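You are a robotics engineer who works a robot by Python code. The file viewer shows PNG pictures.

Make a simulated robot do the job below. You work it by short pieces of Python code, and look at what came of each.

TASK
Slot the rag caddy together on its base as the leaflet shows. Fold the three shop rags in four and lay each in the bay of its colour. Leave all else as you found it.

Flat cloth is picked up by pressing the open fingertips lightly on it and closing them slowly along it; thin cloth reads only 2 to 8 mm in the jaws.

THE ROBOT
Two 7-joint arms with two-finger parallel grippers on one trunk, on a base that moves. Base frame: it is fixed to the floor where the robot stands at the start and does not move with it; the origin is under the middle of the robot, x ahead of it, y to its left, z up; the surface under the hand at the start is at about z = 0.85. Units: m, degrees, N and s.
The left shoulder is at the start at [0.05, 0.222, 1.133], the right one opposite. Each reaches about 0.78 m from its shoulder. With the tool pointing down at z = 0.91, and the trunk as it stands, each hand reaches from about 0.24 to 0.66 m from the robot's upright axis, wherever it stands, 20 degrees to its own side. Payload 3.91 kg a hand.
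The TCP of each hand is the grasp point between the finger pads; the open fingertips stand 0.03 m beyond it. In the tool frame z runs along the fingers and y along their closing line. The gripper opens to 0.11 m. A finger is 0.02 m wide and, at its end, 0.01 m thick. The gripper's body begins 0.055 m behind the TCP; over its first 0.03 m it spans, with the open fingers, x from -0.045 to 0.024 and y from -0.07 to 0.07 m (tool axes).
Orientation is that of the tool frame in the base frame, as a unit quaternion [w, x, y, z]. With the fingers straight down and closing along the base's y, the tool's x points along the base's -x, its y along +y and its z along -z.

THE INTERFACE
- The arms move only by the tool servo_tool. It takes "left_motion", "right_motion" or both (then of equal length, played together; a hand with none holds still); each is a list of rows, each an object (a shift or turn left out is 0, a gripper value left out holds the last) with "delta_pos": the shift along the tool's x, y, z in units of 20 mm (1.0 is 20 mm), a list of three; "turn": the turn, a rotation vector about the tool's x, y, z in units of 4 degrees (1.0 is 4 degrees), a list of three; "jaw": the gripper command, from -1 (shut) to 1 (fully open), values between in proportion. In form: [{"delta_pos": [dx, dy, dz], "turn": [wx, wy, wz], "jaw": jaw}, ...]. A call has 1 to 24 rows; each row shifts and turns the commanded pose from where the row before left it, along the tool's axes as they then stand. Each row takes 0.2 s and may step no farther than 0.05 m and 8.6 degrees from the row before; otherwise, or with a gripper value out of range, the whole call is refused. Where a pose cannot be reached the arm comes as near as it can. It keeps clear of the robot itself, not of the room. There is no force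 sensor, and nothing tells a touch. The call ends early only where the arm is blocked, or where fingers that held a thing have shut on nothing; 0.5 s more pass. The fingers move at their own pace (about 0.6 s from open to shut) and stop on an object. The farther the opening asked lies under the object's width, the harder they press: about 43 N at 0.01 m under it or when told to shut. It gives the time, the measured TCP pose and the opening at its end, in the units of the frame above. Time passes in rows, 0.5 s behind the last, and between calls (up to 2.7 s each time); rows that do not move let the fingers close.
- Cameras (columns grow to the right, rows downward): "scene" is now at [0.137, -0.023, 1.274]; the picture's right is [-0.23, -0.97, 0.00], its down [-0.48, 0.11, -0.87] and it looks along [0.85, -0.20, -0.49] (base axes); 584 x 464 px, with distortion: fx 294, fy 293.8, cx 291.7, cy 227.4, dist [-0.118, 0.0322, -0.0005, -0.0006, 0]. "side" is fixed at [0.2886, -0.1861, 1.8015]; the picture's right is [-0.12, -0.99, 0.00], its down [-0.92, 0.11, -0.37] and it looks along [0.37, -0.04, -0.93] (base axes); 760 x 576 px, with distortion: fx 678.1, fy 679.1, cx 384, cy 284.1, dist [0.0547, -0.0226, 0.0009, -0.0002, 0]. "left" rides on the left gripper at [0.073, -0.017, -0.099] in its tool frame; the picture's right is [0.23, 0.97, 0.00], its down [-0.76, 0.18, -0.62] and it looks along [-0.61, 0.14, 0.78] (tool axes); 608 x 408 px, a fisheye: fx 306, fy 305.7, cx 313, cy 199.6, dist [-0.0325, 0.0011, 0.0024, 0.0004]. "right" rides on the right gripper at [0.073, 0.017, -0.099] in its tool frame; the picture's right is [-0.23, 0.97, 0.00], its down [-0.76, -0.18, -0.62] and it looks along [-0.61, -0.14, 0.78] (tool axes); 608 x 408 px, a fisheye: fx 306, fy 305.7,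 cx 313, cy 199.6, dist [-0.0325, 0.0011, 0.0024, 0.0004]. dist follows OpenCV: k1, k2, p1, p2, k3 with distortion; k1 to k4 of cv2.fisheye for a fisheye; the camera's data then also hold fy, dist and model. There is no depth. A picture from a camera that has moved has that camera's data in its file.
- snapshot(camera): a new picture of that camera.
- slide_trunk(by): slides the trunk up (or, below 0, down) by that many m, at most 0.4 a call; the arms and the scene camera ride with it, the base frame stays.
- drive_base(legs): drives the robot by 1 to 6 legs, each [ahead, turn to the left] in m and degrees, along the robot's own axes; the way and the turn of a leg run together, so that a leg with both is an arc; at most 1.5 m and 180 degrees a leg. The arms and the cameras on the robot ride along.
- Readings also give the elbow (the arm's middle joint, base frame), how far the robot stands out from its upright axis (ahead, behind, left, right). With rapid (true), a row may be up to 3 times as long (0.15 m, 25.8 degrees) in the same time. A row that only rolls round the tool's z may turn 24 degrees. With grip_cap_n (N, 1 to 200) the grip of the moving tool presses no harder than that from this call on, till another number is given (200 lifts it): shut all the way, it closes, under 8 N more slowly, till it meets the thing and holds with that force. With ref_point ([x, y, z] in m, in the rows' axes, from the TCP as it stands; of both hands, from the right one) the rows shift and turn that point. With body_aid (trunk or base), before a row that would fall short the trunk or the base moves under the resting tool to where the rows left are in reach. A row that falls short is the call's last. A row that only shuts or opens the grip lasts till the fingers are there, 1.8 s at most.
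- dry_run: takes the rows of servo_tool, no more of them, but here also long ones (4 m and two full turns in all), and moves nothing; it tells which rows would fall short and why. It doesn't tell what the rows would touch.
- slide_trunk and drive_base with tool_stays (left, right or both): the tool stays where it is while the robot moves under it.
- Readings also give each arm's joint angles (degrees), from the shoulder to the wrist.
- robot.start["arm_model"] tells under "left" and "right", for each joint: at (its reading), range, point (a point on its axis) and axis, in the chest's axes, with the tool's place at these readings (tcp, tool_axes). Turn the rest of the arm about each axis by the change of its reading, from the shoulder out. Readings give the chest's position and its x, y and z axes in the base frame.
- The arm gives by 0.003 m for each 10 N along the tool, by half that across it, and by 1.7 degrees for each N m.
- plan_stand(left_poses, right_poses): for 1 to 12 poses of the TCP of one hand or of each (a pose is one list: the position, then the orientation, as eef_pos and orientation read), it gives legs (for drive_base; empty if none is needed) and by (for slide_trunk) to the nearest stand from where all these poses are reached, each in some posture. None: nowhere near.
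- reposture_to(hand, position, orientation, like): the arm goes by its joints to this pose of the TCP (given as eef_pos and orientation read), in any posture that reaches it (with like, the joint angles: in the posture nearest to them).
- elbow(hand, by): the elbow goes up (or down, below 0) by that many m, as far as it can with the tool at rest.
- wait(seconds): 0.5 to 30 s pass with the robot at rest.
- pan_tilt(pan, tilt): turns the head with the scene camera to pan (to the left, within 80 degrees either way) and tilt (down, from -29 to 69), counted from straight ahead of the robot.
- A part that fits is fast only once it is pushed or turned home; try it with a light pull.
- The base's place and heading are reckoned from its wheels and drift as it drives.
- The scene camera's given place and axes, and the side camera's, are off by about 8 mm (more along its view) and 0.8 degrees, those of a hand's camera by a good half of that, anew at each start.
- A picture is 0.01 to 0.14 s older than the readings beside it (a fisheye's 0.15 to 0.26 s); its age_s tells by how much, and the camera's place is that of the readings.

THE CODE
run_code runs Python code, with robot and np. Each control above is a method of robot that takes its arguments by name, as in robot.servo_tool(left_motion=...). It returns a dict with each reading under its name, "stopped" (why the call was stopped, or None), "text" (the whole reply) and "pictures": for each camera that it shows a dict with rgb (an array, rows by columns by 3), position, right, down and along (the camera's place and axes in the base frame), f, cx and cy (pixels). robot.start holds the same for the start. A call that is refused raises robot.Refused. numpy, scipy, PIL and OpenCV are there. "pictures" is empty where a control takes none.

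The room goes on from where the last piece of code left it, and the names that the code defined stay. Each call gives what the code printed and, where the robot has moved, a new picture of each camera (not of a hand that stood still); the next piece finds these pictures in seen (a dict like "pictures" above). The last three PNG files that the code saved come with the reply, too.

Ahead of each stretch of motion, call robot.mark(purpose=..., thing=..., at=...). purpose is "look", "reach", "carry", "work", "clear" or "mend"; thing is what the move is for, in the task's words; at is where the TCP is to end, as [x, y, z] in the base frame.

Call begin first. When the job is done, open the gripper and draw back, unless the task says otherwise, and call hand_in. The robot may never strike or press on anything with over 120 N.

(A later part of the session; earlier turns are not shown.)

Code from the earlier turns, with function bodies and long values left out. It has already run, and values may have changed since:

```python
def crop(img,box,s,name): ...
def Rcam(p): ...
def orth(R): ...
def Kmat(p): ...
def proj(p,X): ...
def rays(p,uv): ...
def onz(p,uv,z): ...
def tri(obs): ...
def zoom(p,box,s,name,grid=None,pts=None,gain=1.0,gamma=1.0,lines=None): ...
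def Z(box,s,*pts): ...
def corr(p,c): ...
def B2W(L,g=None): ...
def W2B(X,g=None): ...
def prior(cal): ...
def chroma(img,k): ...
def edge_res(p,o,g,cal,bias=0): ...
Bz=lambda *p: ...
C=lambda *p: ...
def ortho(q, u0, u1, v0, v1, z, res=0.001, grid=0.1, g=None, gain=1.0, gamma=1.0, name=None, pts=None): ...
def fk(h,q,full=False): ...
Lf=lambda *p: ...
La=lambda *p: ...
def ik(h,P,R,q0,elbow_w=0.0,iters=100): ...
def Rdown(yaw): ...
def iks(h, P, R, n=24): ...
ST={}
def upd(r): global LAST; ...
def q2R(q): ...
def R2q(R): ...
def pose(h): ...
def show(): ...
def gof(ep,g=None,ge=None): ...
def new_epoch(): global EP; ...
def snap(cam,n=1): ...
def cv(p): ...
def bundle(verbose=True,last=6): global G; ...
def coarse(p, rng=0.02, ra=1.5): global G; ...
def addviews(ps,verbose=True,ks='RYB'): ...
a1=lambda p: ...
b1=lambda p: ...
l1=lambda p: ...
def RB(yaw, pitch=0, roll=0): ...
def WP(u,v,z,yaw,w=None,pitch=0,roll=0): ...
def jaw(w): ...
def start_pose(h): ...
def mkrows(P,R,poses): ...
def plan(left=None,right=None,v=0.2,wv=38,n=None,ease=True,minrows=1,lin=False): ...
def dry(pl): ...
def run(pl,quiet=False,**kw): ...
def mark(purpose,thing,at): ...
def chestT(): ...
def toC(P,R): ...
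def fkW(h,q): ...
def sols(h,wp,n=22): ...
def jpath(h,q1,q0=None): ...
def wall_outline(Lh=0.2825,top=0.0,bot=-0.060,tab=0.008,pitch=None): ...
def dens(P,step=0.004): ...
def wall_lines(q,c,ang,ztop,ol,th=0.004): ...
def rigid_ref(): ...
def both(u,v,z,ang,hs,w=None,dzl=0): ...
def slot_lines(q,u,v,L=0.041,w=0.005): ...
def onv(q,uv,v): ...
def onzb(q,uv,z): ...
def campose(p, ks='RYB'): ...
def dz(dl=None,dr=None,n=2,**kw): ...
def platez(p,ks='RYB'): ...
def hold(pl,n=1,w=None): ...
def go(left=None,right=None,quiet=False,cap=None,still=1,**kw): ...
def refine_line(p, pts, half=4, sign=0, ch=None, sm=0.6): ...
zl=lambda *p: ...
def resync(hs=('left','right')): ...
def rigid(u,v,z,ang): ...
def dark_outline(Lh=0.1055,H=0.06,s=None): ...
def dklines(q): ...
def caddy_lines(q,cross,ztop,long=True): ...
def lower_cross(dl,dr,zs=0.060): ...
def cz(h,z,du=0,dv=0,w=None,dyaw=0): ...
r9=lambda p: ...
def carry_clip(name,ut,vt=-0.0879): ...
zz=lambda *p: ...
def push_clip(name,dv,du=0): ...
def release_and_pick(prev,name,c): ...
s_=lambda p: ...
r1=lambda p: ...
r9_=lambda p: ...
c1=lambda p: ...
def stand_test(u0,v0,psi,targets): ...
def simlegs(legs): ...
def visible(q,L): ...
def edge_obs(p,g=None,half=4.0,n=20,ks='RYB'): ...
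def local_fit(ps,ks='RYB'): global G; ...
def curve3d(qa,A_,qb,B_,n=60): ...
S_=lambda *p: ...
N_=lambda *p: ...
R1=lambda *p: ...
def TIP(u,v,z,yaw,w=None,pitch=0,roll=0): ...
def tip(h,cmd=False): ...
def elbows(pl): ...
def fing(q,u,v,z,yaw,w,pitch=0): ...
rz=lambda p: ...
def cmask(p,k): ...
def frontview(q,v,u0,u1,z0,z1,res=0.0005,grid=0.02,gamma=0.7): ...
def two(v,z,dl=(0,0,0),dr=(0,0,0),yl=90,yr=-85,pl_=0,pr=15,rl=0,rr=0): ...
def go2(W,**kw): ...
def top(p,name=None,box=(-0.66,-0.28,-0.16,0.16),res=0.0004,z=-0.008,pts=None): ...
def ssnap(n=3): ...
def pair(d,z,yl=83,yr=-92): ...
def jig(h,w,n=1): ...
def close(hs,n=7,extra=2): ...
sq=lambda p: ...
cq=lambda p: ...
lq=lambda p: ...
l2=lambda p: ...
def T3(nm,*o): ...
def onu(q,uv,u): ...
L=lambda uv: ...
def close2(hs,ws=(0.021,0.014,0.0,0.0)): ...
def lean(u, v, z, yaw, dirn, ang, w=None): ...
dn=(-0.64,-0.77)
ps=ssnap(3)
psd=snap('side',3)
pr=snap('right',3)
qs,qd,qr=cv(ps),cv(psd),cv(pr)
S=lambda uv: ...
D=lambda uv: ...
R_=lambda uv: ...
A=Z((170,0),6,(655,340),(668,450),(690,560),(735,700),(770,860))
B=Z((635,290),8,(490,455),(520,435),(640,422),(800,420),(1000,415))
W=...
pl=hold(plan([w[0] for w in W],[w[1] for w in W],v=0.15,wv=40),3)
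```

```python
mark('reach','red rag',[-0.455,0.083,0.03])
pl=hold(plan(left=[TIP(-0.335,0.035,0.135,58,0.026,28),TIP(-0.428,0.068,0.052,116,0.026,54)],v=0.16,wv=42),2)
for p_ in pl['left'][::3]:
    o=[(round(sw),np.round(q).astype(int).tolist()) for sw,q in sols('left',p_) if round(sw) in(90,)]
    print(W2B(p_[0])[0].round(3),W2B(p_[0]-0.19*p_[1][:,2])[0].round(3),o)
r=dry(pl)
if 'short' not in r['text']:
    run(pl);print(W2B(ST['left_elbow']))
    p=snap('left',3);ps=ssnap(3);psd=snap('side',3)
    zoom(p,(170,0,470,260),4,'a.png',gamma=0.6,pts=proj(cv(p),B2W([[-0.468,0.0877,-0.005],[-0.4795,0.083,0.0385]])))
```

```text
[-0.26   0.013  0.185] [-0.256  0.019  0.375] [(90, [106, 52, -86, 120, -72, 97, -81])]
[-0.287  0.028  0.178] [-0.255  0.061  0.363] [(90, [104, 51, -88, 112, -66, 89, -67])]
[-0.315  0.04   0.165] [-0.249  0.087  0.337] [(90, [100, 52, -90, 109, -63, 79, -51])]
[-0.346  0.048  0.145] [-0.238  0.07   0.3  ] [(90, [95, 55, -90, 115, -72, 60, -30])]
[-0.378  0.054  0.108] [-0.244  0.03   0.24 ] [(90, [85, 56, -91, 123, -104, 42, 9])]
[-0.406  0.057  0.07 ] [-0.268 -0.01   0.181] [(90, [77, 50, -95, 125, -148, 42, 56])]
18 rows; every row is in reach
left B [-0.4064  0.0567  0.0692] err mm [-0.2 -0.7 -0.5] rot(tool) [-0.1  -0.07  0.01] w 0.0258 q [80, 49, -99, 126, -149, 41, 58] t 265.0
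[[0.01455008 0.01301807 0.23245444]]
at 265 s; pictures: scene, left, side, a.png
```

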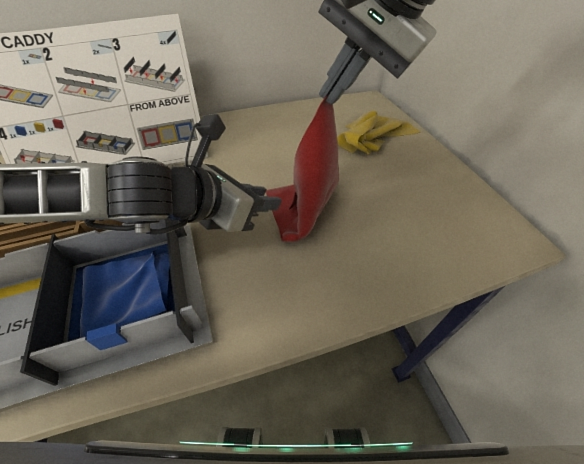

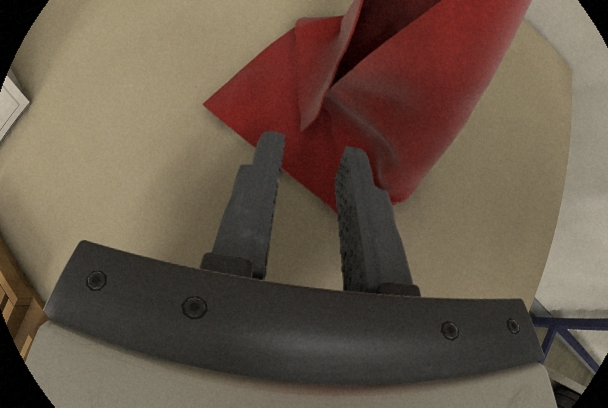

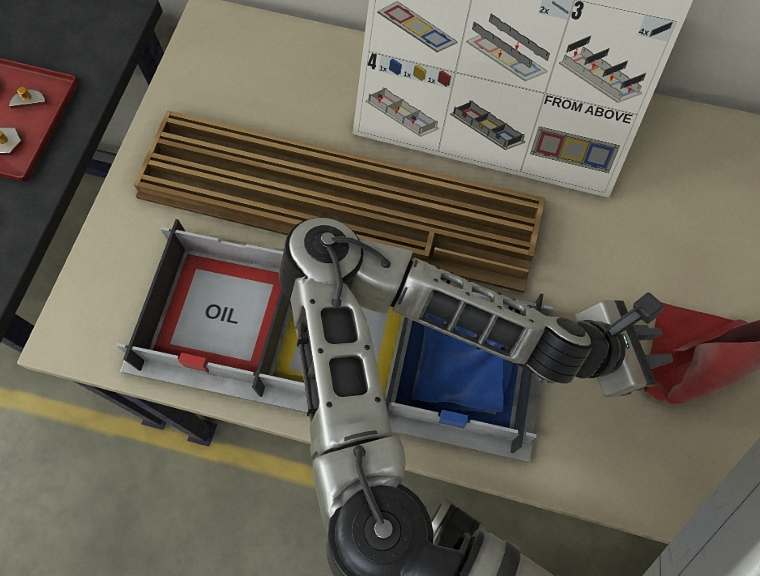

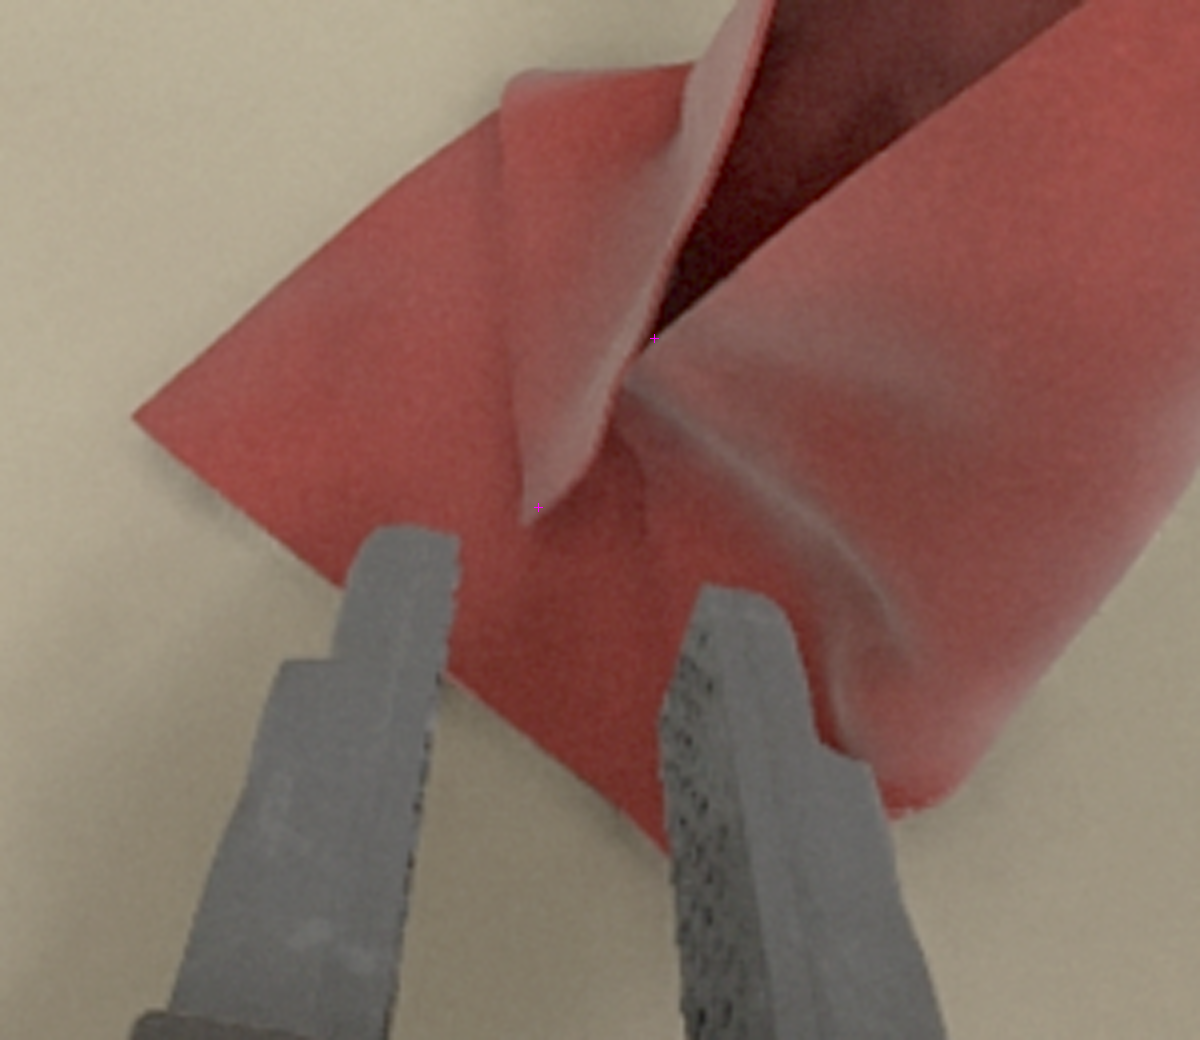

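```python
ql,qs,qd=cv(p),cv(ps),cv(psd)
L=lambda uv:(ql,(170,0),4,uv); S=lambda uv:(qs,(255,160),10,uv); D=lambda uv:(qd,(635,290),8,uv)
T3('C',L((525,527)),S((335,498)),D((305,482)));T3('C ls',L((525,527)),S((335,498)));T3('D',L((132,415)),S((108,305)))
A=Z((255,160),10,(335,498),(360,462),(383,425),(395,370),(402,325))
B=Z((170,0),4,(525,527),(560,495),(597,455),(612,400),(640,350),(665,285),(715,180))
print(curve3d(qs,A,ql,B).round(4))
def fbox(q,wp,w,L=0.025):
    P,R,_=wp;Ls=[]
    for s in(-1,1):
        c=np.array([(-.01,s*w/2,.03-L),(-.01,s*w/2,.03),(.01,s*w/2,.03),(.01,s*w/2,.03-L),(.01,s*(w/2+.01),.03-L),(.01,s*(w/2+.01),.03),(.01,s*w/2,.03),(.01,s*(w/2+.01),.03),(-.01,s*(w/2+.01),.03),(-.01,s*w/2,.03)]);Ls.append(proj(q,P+c@R.T))
    return Ls
wp=TIP(-0.482,0.0925,0.004,122,0.022,52)
zoom(p,(230,40,400,190),7,'a.png',gamma=0.6,lines=fbox(ql,wp,0.022))
zoom(psd,(635,290,760,415),8,'c.png',gamma=0.6,lines=fbox(qd,wp,0.022));
```

```text
C [-0.4673  0.0883 -0.0071] [[1.6, -3.5], [-0.6, 0.6], [-0.9, -0.1]]
C ls [-0.4667  0.0882 -0.0071] [[1.2, -2.8], [-0.8, 0.7]]
D [-0.4444  0.161  -0.0117] [[1.1, -2.3], [-0.7, 0.6]]
[[-0.4678  0.0864 -0.0038 -0.0001]
 [-0.4719  0.0839  0.0064  0.    ]
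 [-0.4764  0.084   0.014  -0.0001]
 [-0.479   0.0848  0.0259  0.0001]
 [-0.4802  0.0845  0.0366 -0.    ]]
at 265 s; pictures: a.png, c.png
```

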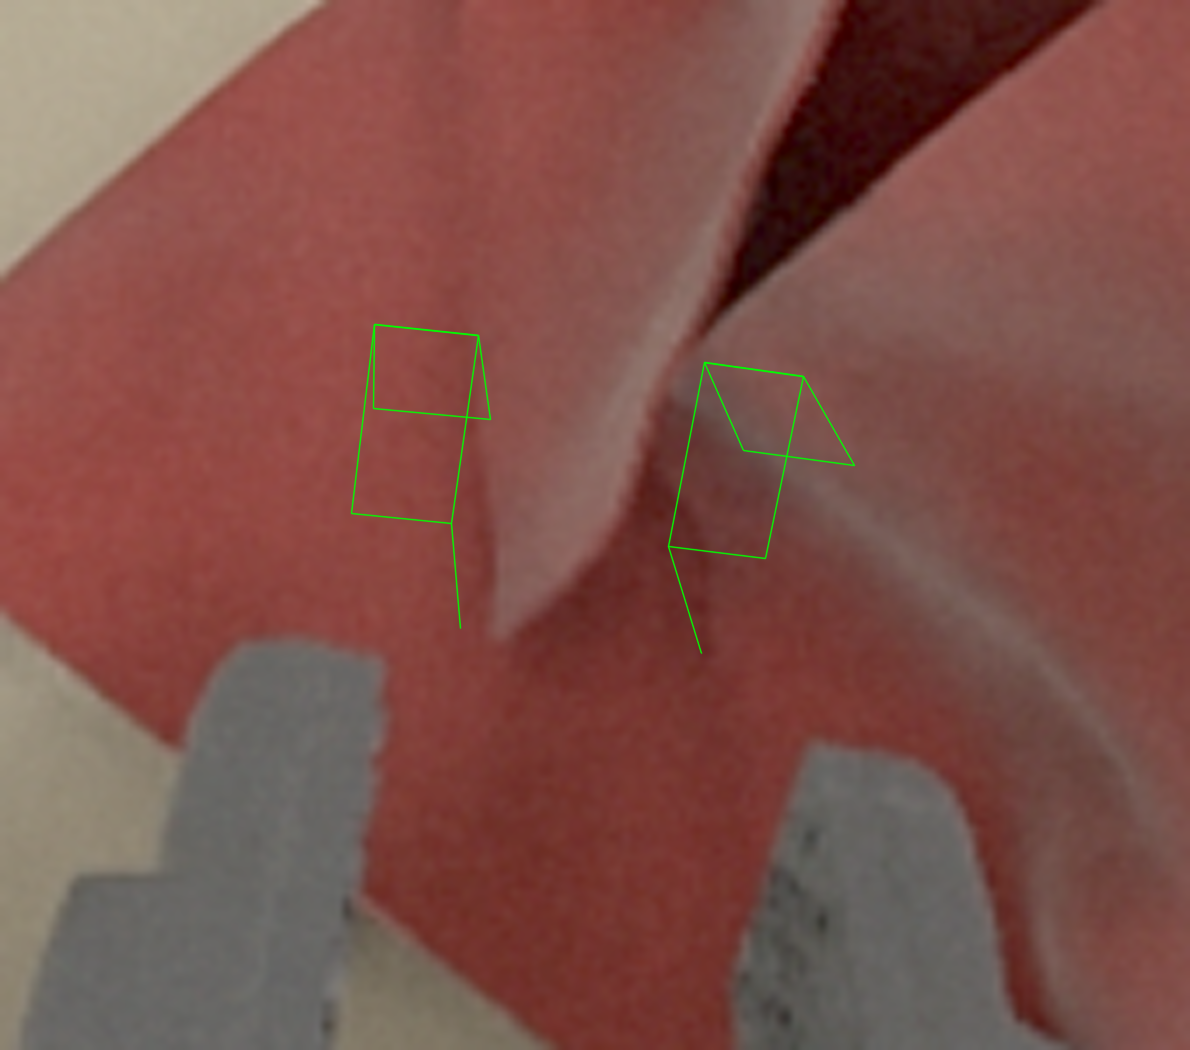

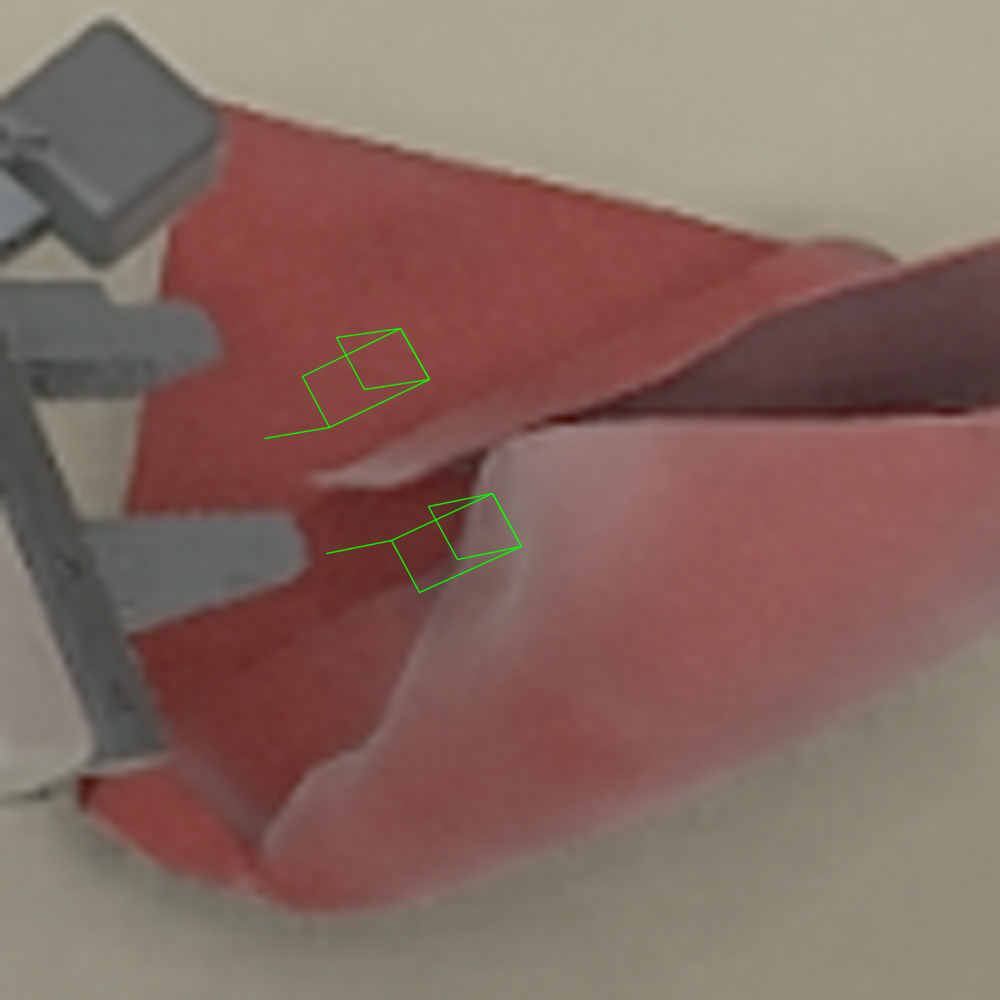

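```python
pl=hold(plan(left=[TIP(-0.455,0.078,0.024,120,0.022,53),TIP(-0.481,0.0925,0.005,121,0.022,52)],v=0.07),2)
r=dry(pl)
if 'short' not in r['text']:
    run(pl);print(W2B(ST['left_elbow']))
    p=snap('left',2);psd=snap('side',2)
    zoom(p,(210,20,420,240),5,'a.png',gamma=0.6)
    zoom(psd,(635,290,760,415),8,'c.png',gamma=0.6)
```

```text
9 rows; every row is in reach
left B [-0.4603  0.0792  0.0231] err mm [ 0.4 -1.1 -0.4] rot(tool) [-0.28 -0.26  0.12] w 0.0219 q [74, 36, -97, 111, -153, 45, 62] t 266.9
[[-0.05012783  0.02790998  0.19745444]]
at 267 s; pictures: scene, left, side, a.png, c.png
```

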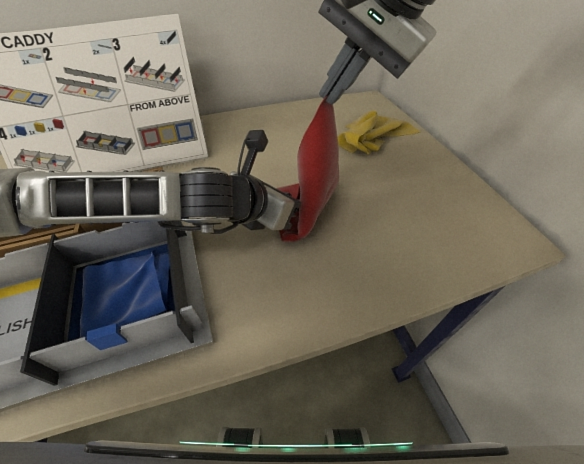

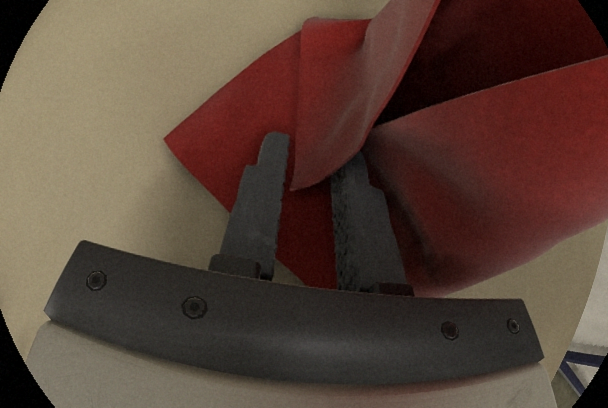

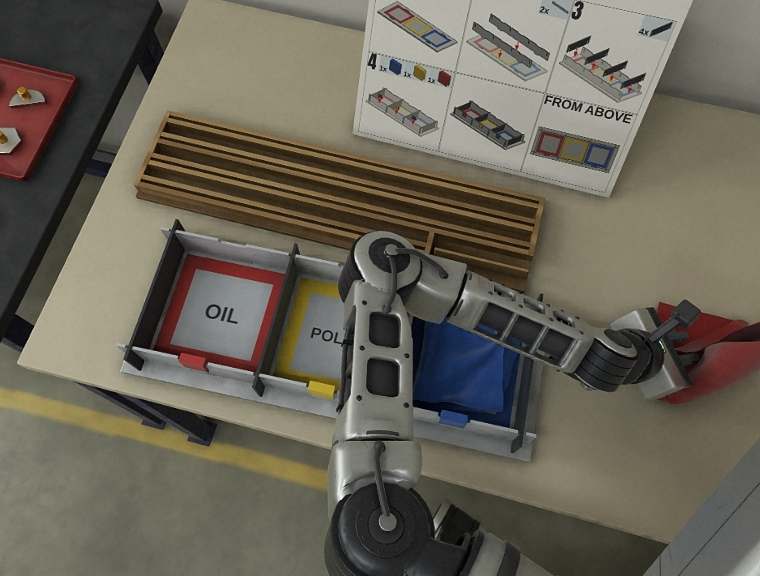

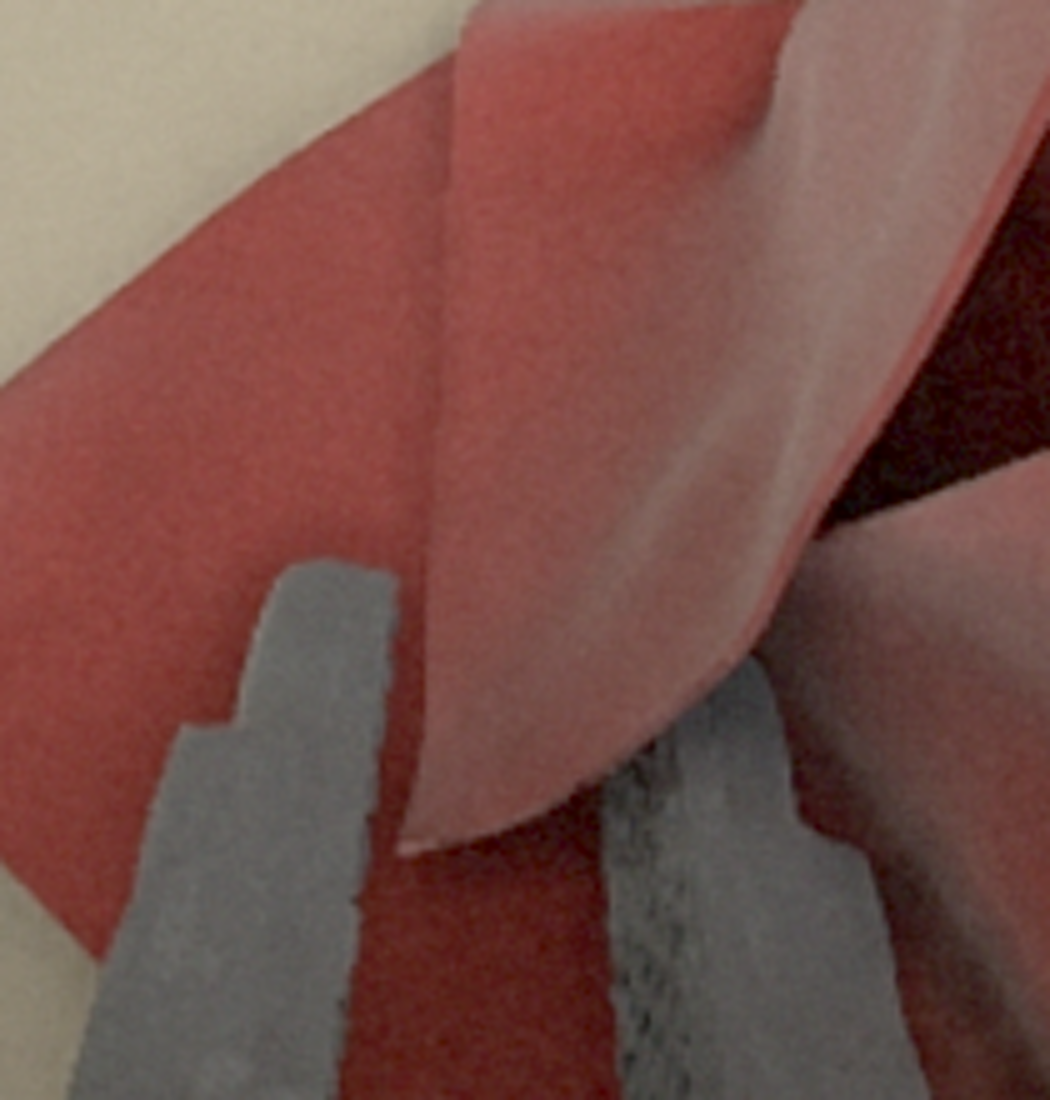

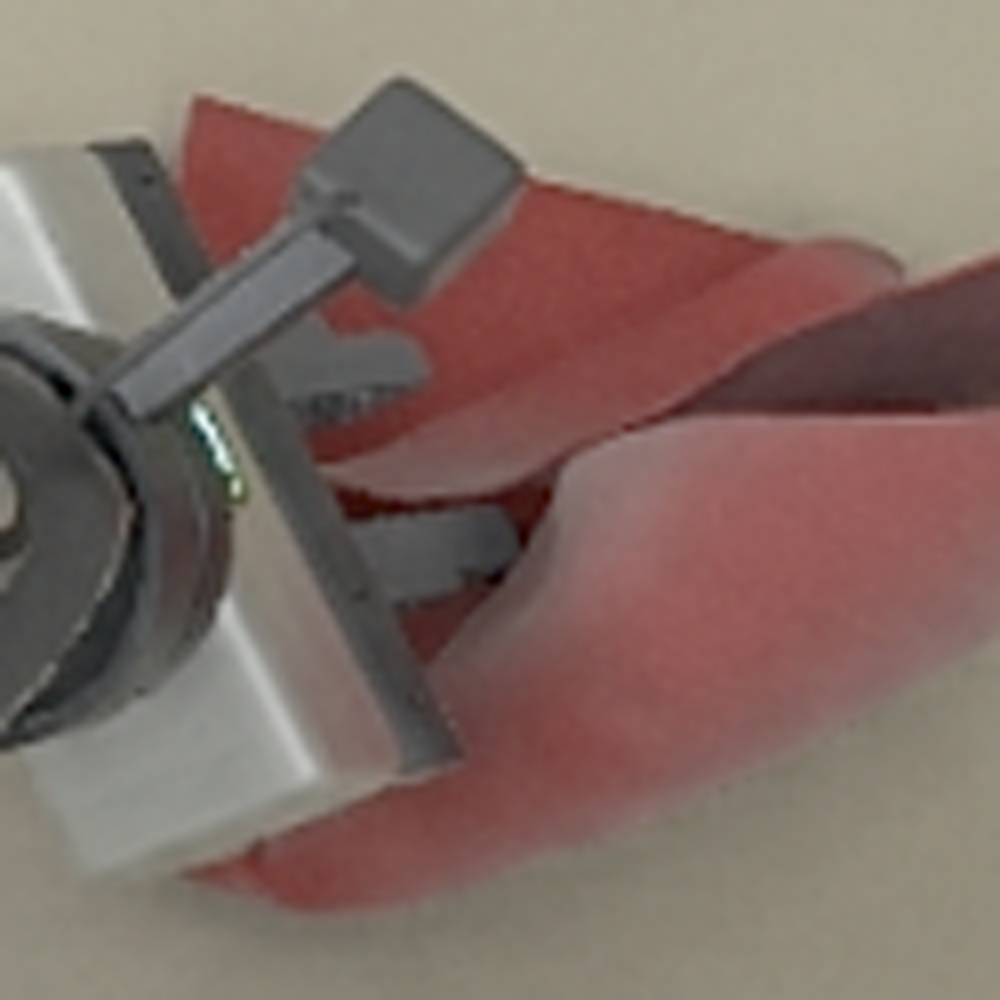

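```python
close2(['left'],ws=(0.0,))
e_=np.array([0.77,0.64]);e_/=np.linalg.norm(e_);d_=np.array([e_[1],-e_[0]])
N_=np.array([-0.48,-0.045]);HW=0.1075
def duo(s,z,hw=None,yl=50,yr=38,ll=5,lr=15,ld=0,t=0.0,dzl=0,wl=None,wr=None):
    hw=hw or HW;c=N_+s*d_+t*e_;a=c+hw*e_;b=c-hw*e_
    vl=ll*e_+ld*d_;vr=-lr*e_+ld*d_
    return lean(a[0],a[1],z+dzl,yl,vl if np.linalg.norm(vl)>0 else (1,0),np.linalg.norm(vl),wl),lean(b[0],b[1],z,yr,vr,np.linalg.norm(vr),wr)
W=[(TIP(-0.468,0.088,0.04,116,None,47),lean(-0.525,0.04,0.222,-40,-e_,26)),
   (TIP(-0.425,0.07,0.135,88,None,28),lean(-0.555,-0.04,0.25,-3,-e_,21)),
   duo(0,0.275)]
for a,b in W: print(np.linalg.norm((a[0]+0.03*a[1][:,2])-(b[0]+0.03*b[1][:,2])).round(3),[(np.round(q).astype(int).tolist()) for sw,q in sols('right',b) if round(sw)==90],[(np.round(q).astype(int).tolist()) for sw,q in sols('left',a) if round(sw)==90])
pl=hold(plan([w[0] for w in W],[w[1] for w in W],v=0.14,wv=36),3);elbows(pl);r=dry(pl)
```

```text
left B [-0.4603  0.0793  0.023 ] err mm [ 0.5 -1.  -0.5] rot(tool) [-0.28 -0.26  0.12] w 0.0018 q [74, 36, -97, 111, -153, 45, 62] t 267.5
[('left', [-0.4805, 0.0913, 0.0044])] took 0.6
0.197 [[108, 37, -85, 95, -70, 78, -100]] [[81, 39, -95, 114, -134, 46, 48]]
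0.205 [[116, 48, -86, 107, -63, 86, -134], [-64, 132, 94, 107, -63, 86, -134]] [[97, 39, -88, 103, -80, 67, -7]]
0.215 [[125, 53, -86, 115, -55, 94, -170], [-55, 127, 94, 115, -55, 94, -170]] [[113, 22, -78, 86, -65, 107, -38]]
right elbow min u -0.794 17 / 17
17 rows; every row is in reach
at 268 s; pictures: scene, left, side
```

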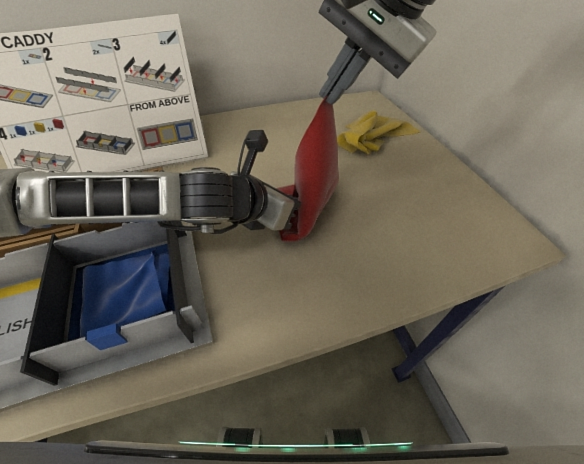

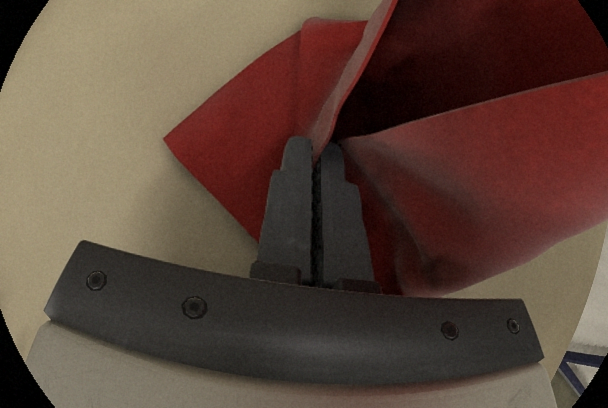

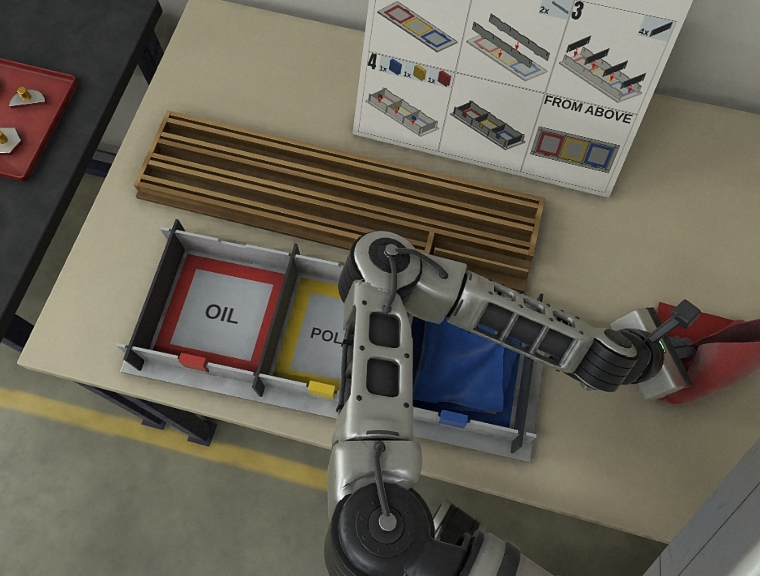

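```python
mark('work','red rag',[-0.48,-0.045,0.30])
W[2]=duo(0,0.275,yr=33)
go2(W,v=0.14,wv=36,still=3)
ps=ssnap(1);pl_=snap('left',1);pr=snap('right',1)
zoom(ps,(180,0,520,330),3,'a.png',gamma=0.7)
```

```text
right elbow min u -0.794 17 / 17
17 rows; every row is in reach
left B [-0.3962  0.0256  0.3051] err mm [-0.9  0.2  0.2] rot(tool) [-0.3  -0.08 -0.28] w 0.0018 q [121, 22, -90, 85, -58, 100, -42] t 271.3
right B [-0.5682 -0.119   0.303 ] err mm [ 0.5 -0.3 -1. ] rot(tool) [-0.06 -0.38  0.41] w 0.0018 q [126, 53, -87, 115, -55, 93, -165] t 271.3
at 272 s; pictures: scene, right, left, side, a.png
```

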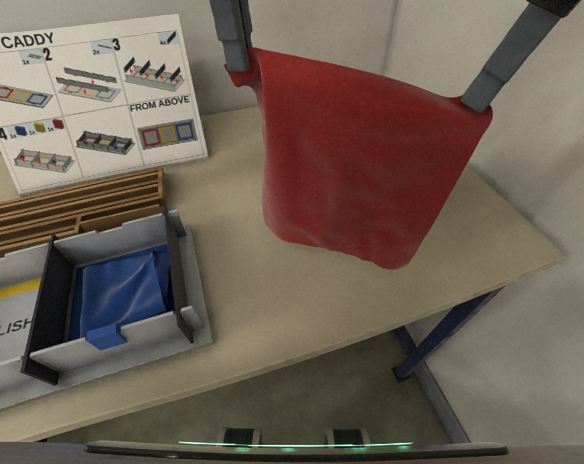

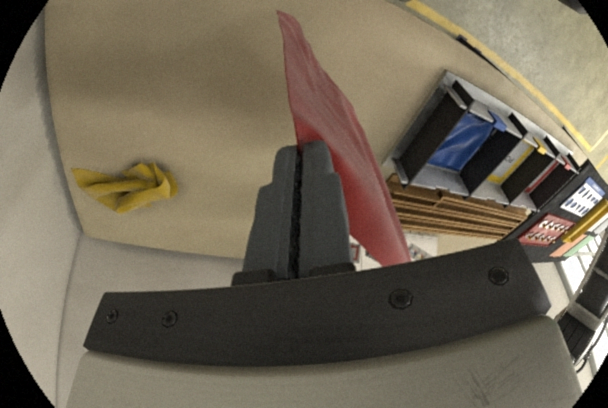

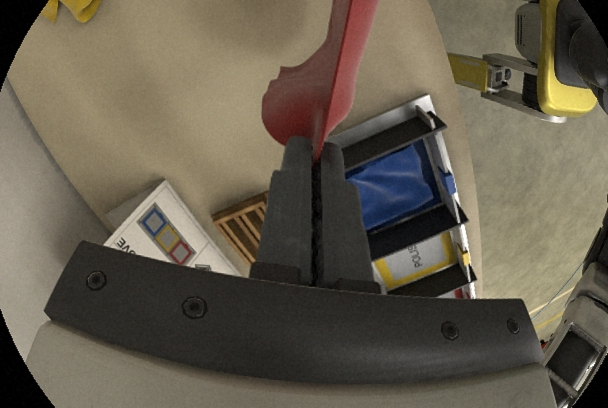

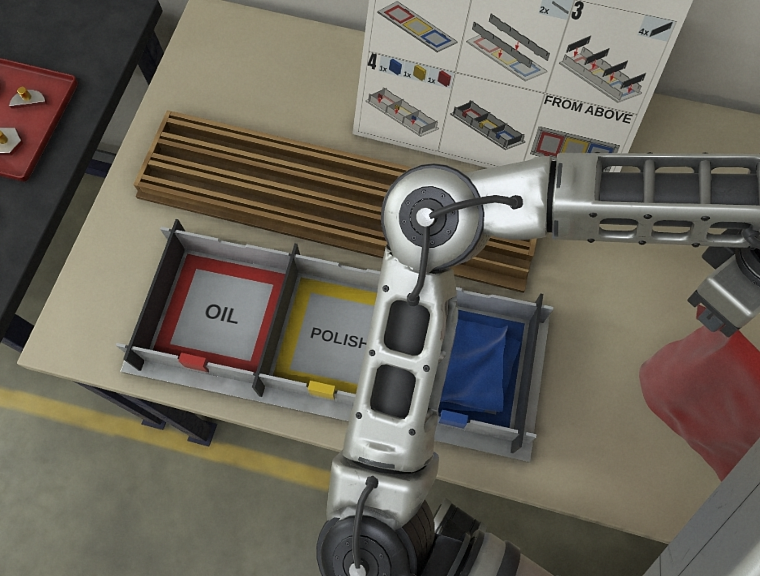

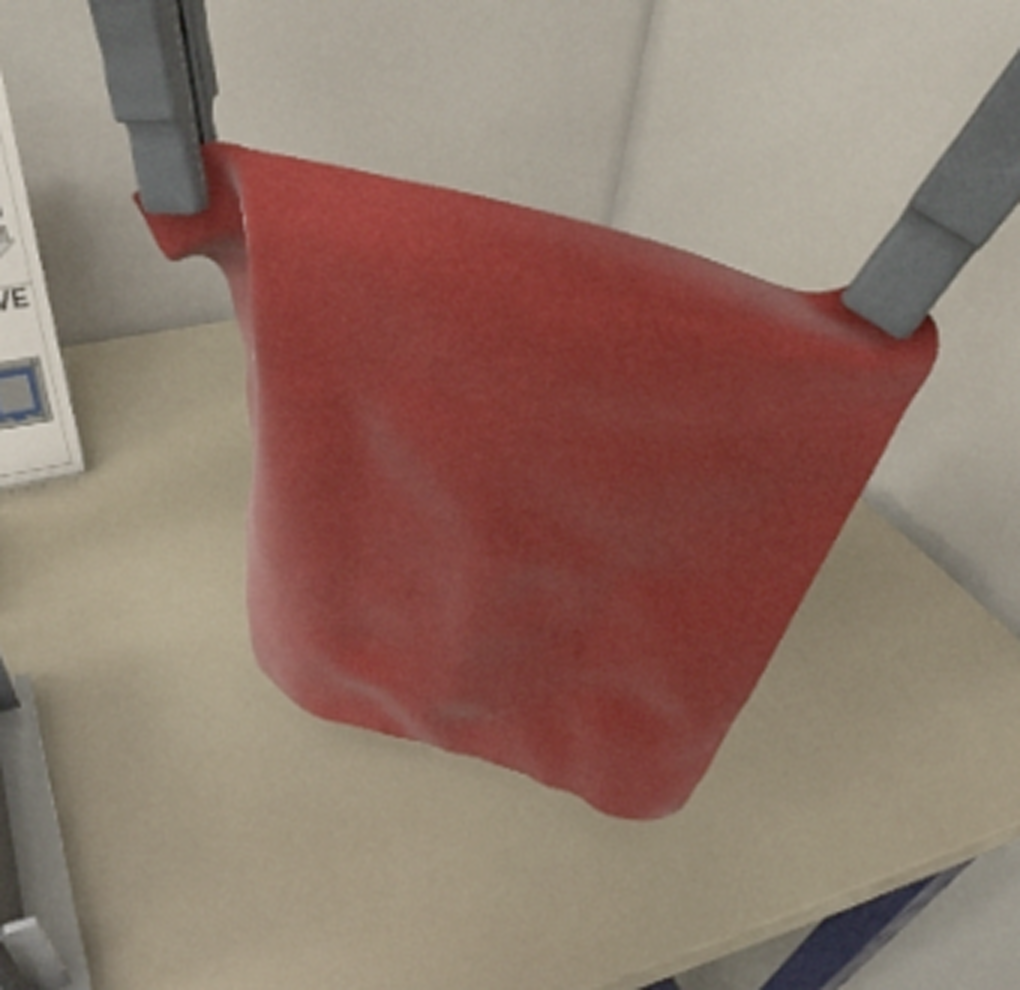

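```python
ps=ssnap(1);pl_=snap('left',1);psd=snap('side',1)
zoom(pl_,(230,0,410,180),5,'b.png',gamma=0.7)
zoom(psd,(620,290,760,490),5,'c.png',gamma=0.7)
for ll in(-10,-18,-25):
    a,b=duo(0,0.255,yr=33,ll=ll,lr=22)
    print(ll,[(round(sw),int(q[5])) for sw,q in sols('left',a) if 60<sw<150 and q[0]>0],[(round(sw),int(q[6])) for sw,q in sols('right',b) if 60<sw<150 and q[0]>0])
    pl=plan([a],[b]);r=dry(pl)
```

```text
-10 [(100, 110), (110, 103), (120, 97), (130, 92), (140, 86)] [(70, -159), (80, -163), (90, -168)]
2 rows; every row is in reach
-18 [(110, 110), (120, 103), (130, 97), (140, 92)] [(70, -159), (80, -163), (90, -168)]
4 rows; every row is in reach
-25 [(120, 109), (130, 102), (140, 97)] [(70, -159), (80, -163), (90, -168)]
5 rows; every row is in reach
at 274 s; pictures: scene, side, b.png, c.png
```

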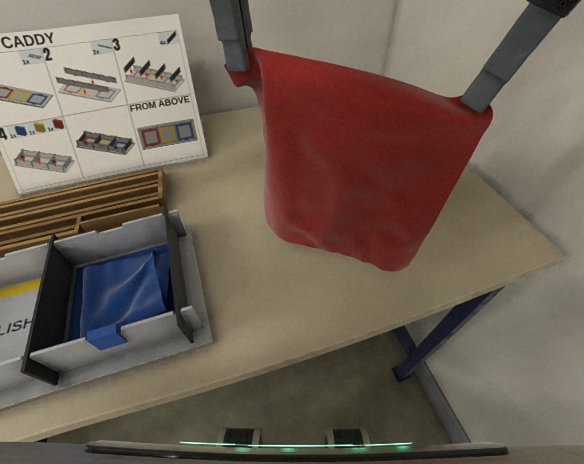

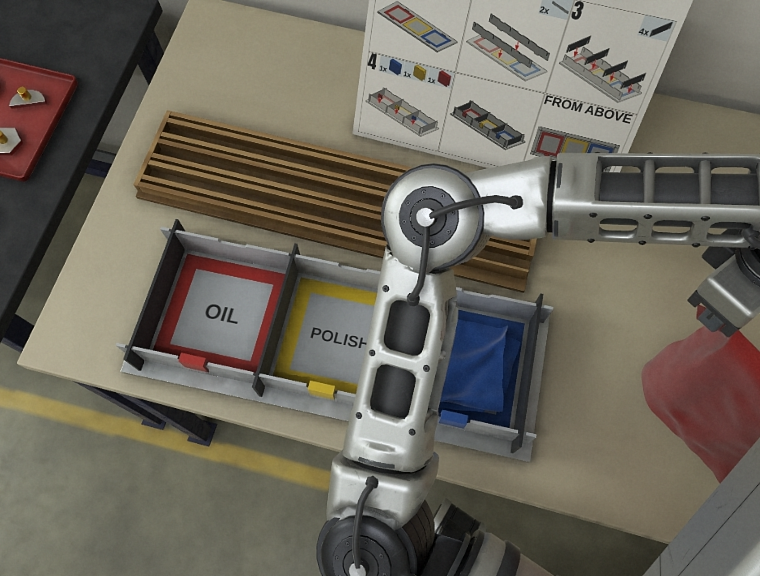

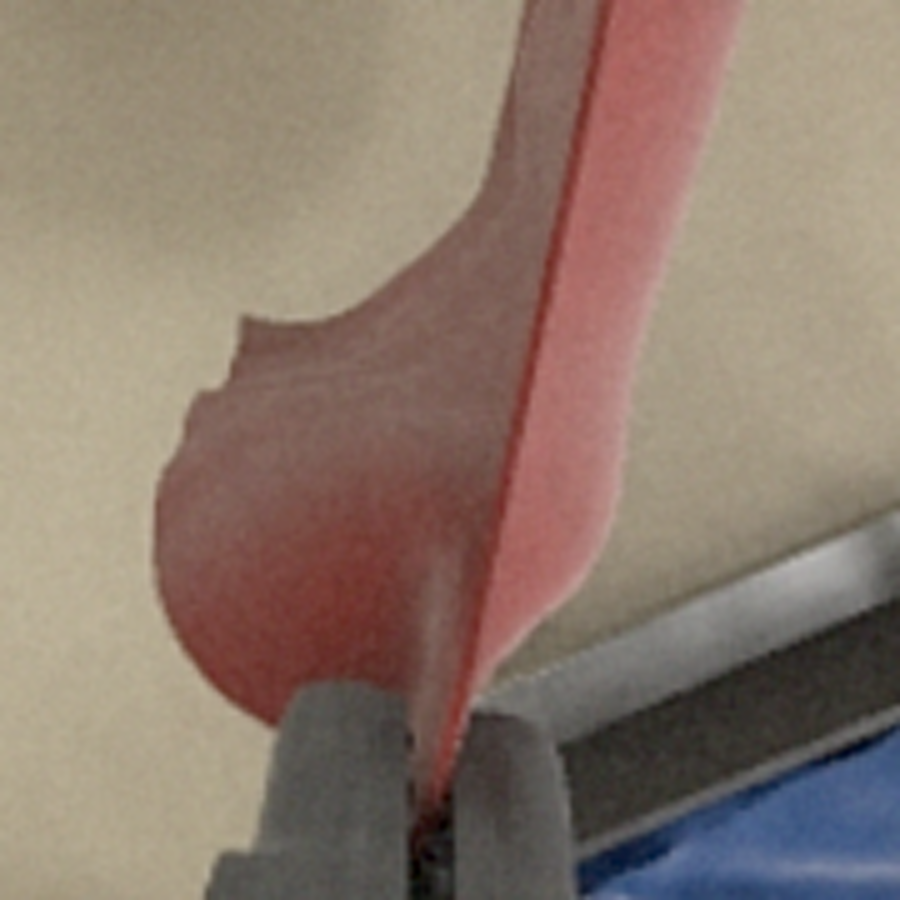

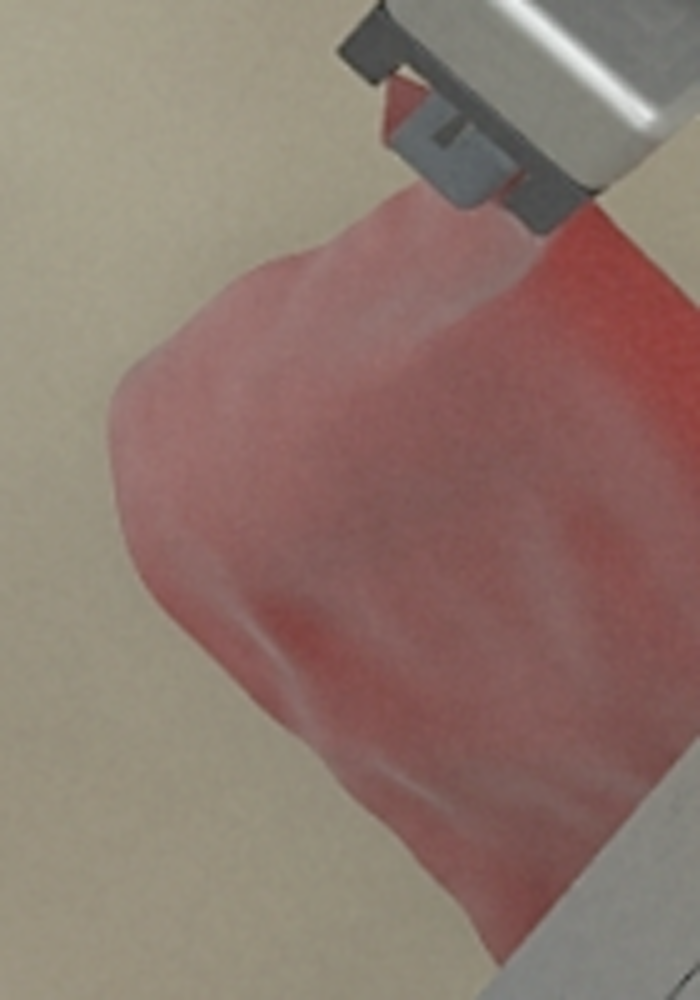

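```python
HW=0.110
go2([duo(0.0,0.262,yr=32,ll=-22,lr=20)],v=0.1,wv=25,still=3)
ps=ssnap(1);pl_=snap('left',1);pr=snap('right',1)
zoom(ps,(180,0,520,330),3,'a.png',gamma=0.7)
zoom(pl_,(180,0,440,260),4,'b.png',gamma=0.7);
```

```text
right elbow min u -0.803 10 / 10
10 rows; every row is in reach
left B [-0.4051  0.0183  0.2898] err mm [-1.   0.1 -0.1] rot(tool) [-0.17  0.14  0.05] w 0.0018 q [134, 7, -108, 84, -59, 103, -42] t 276.1
right B [-0.5718 -0.1218  0.2896] err mm [ 0.7  0.  -0.6] rot(tool) [ 0.32 -0.38  0.43] w 0.0018 q [124, 58, -86, 119, -56, 88, -165] t 276.1
at 277 s; pictures: scene, right, left, side, a.png, b.png
```

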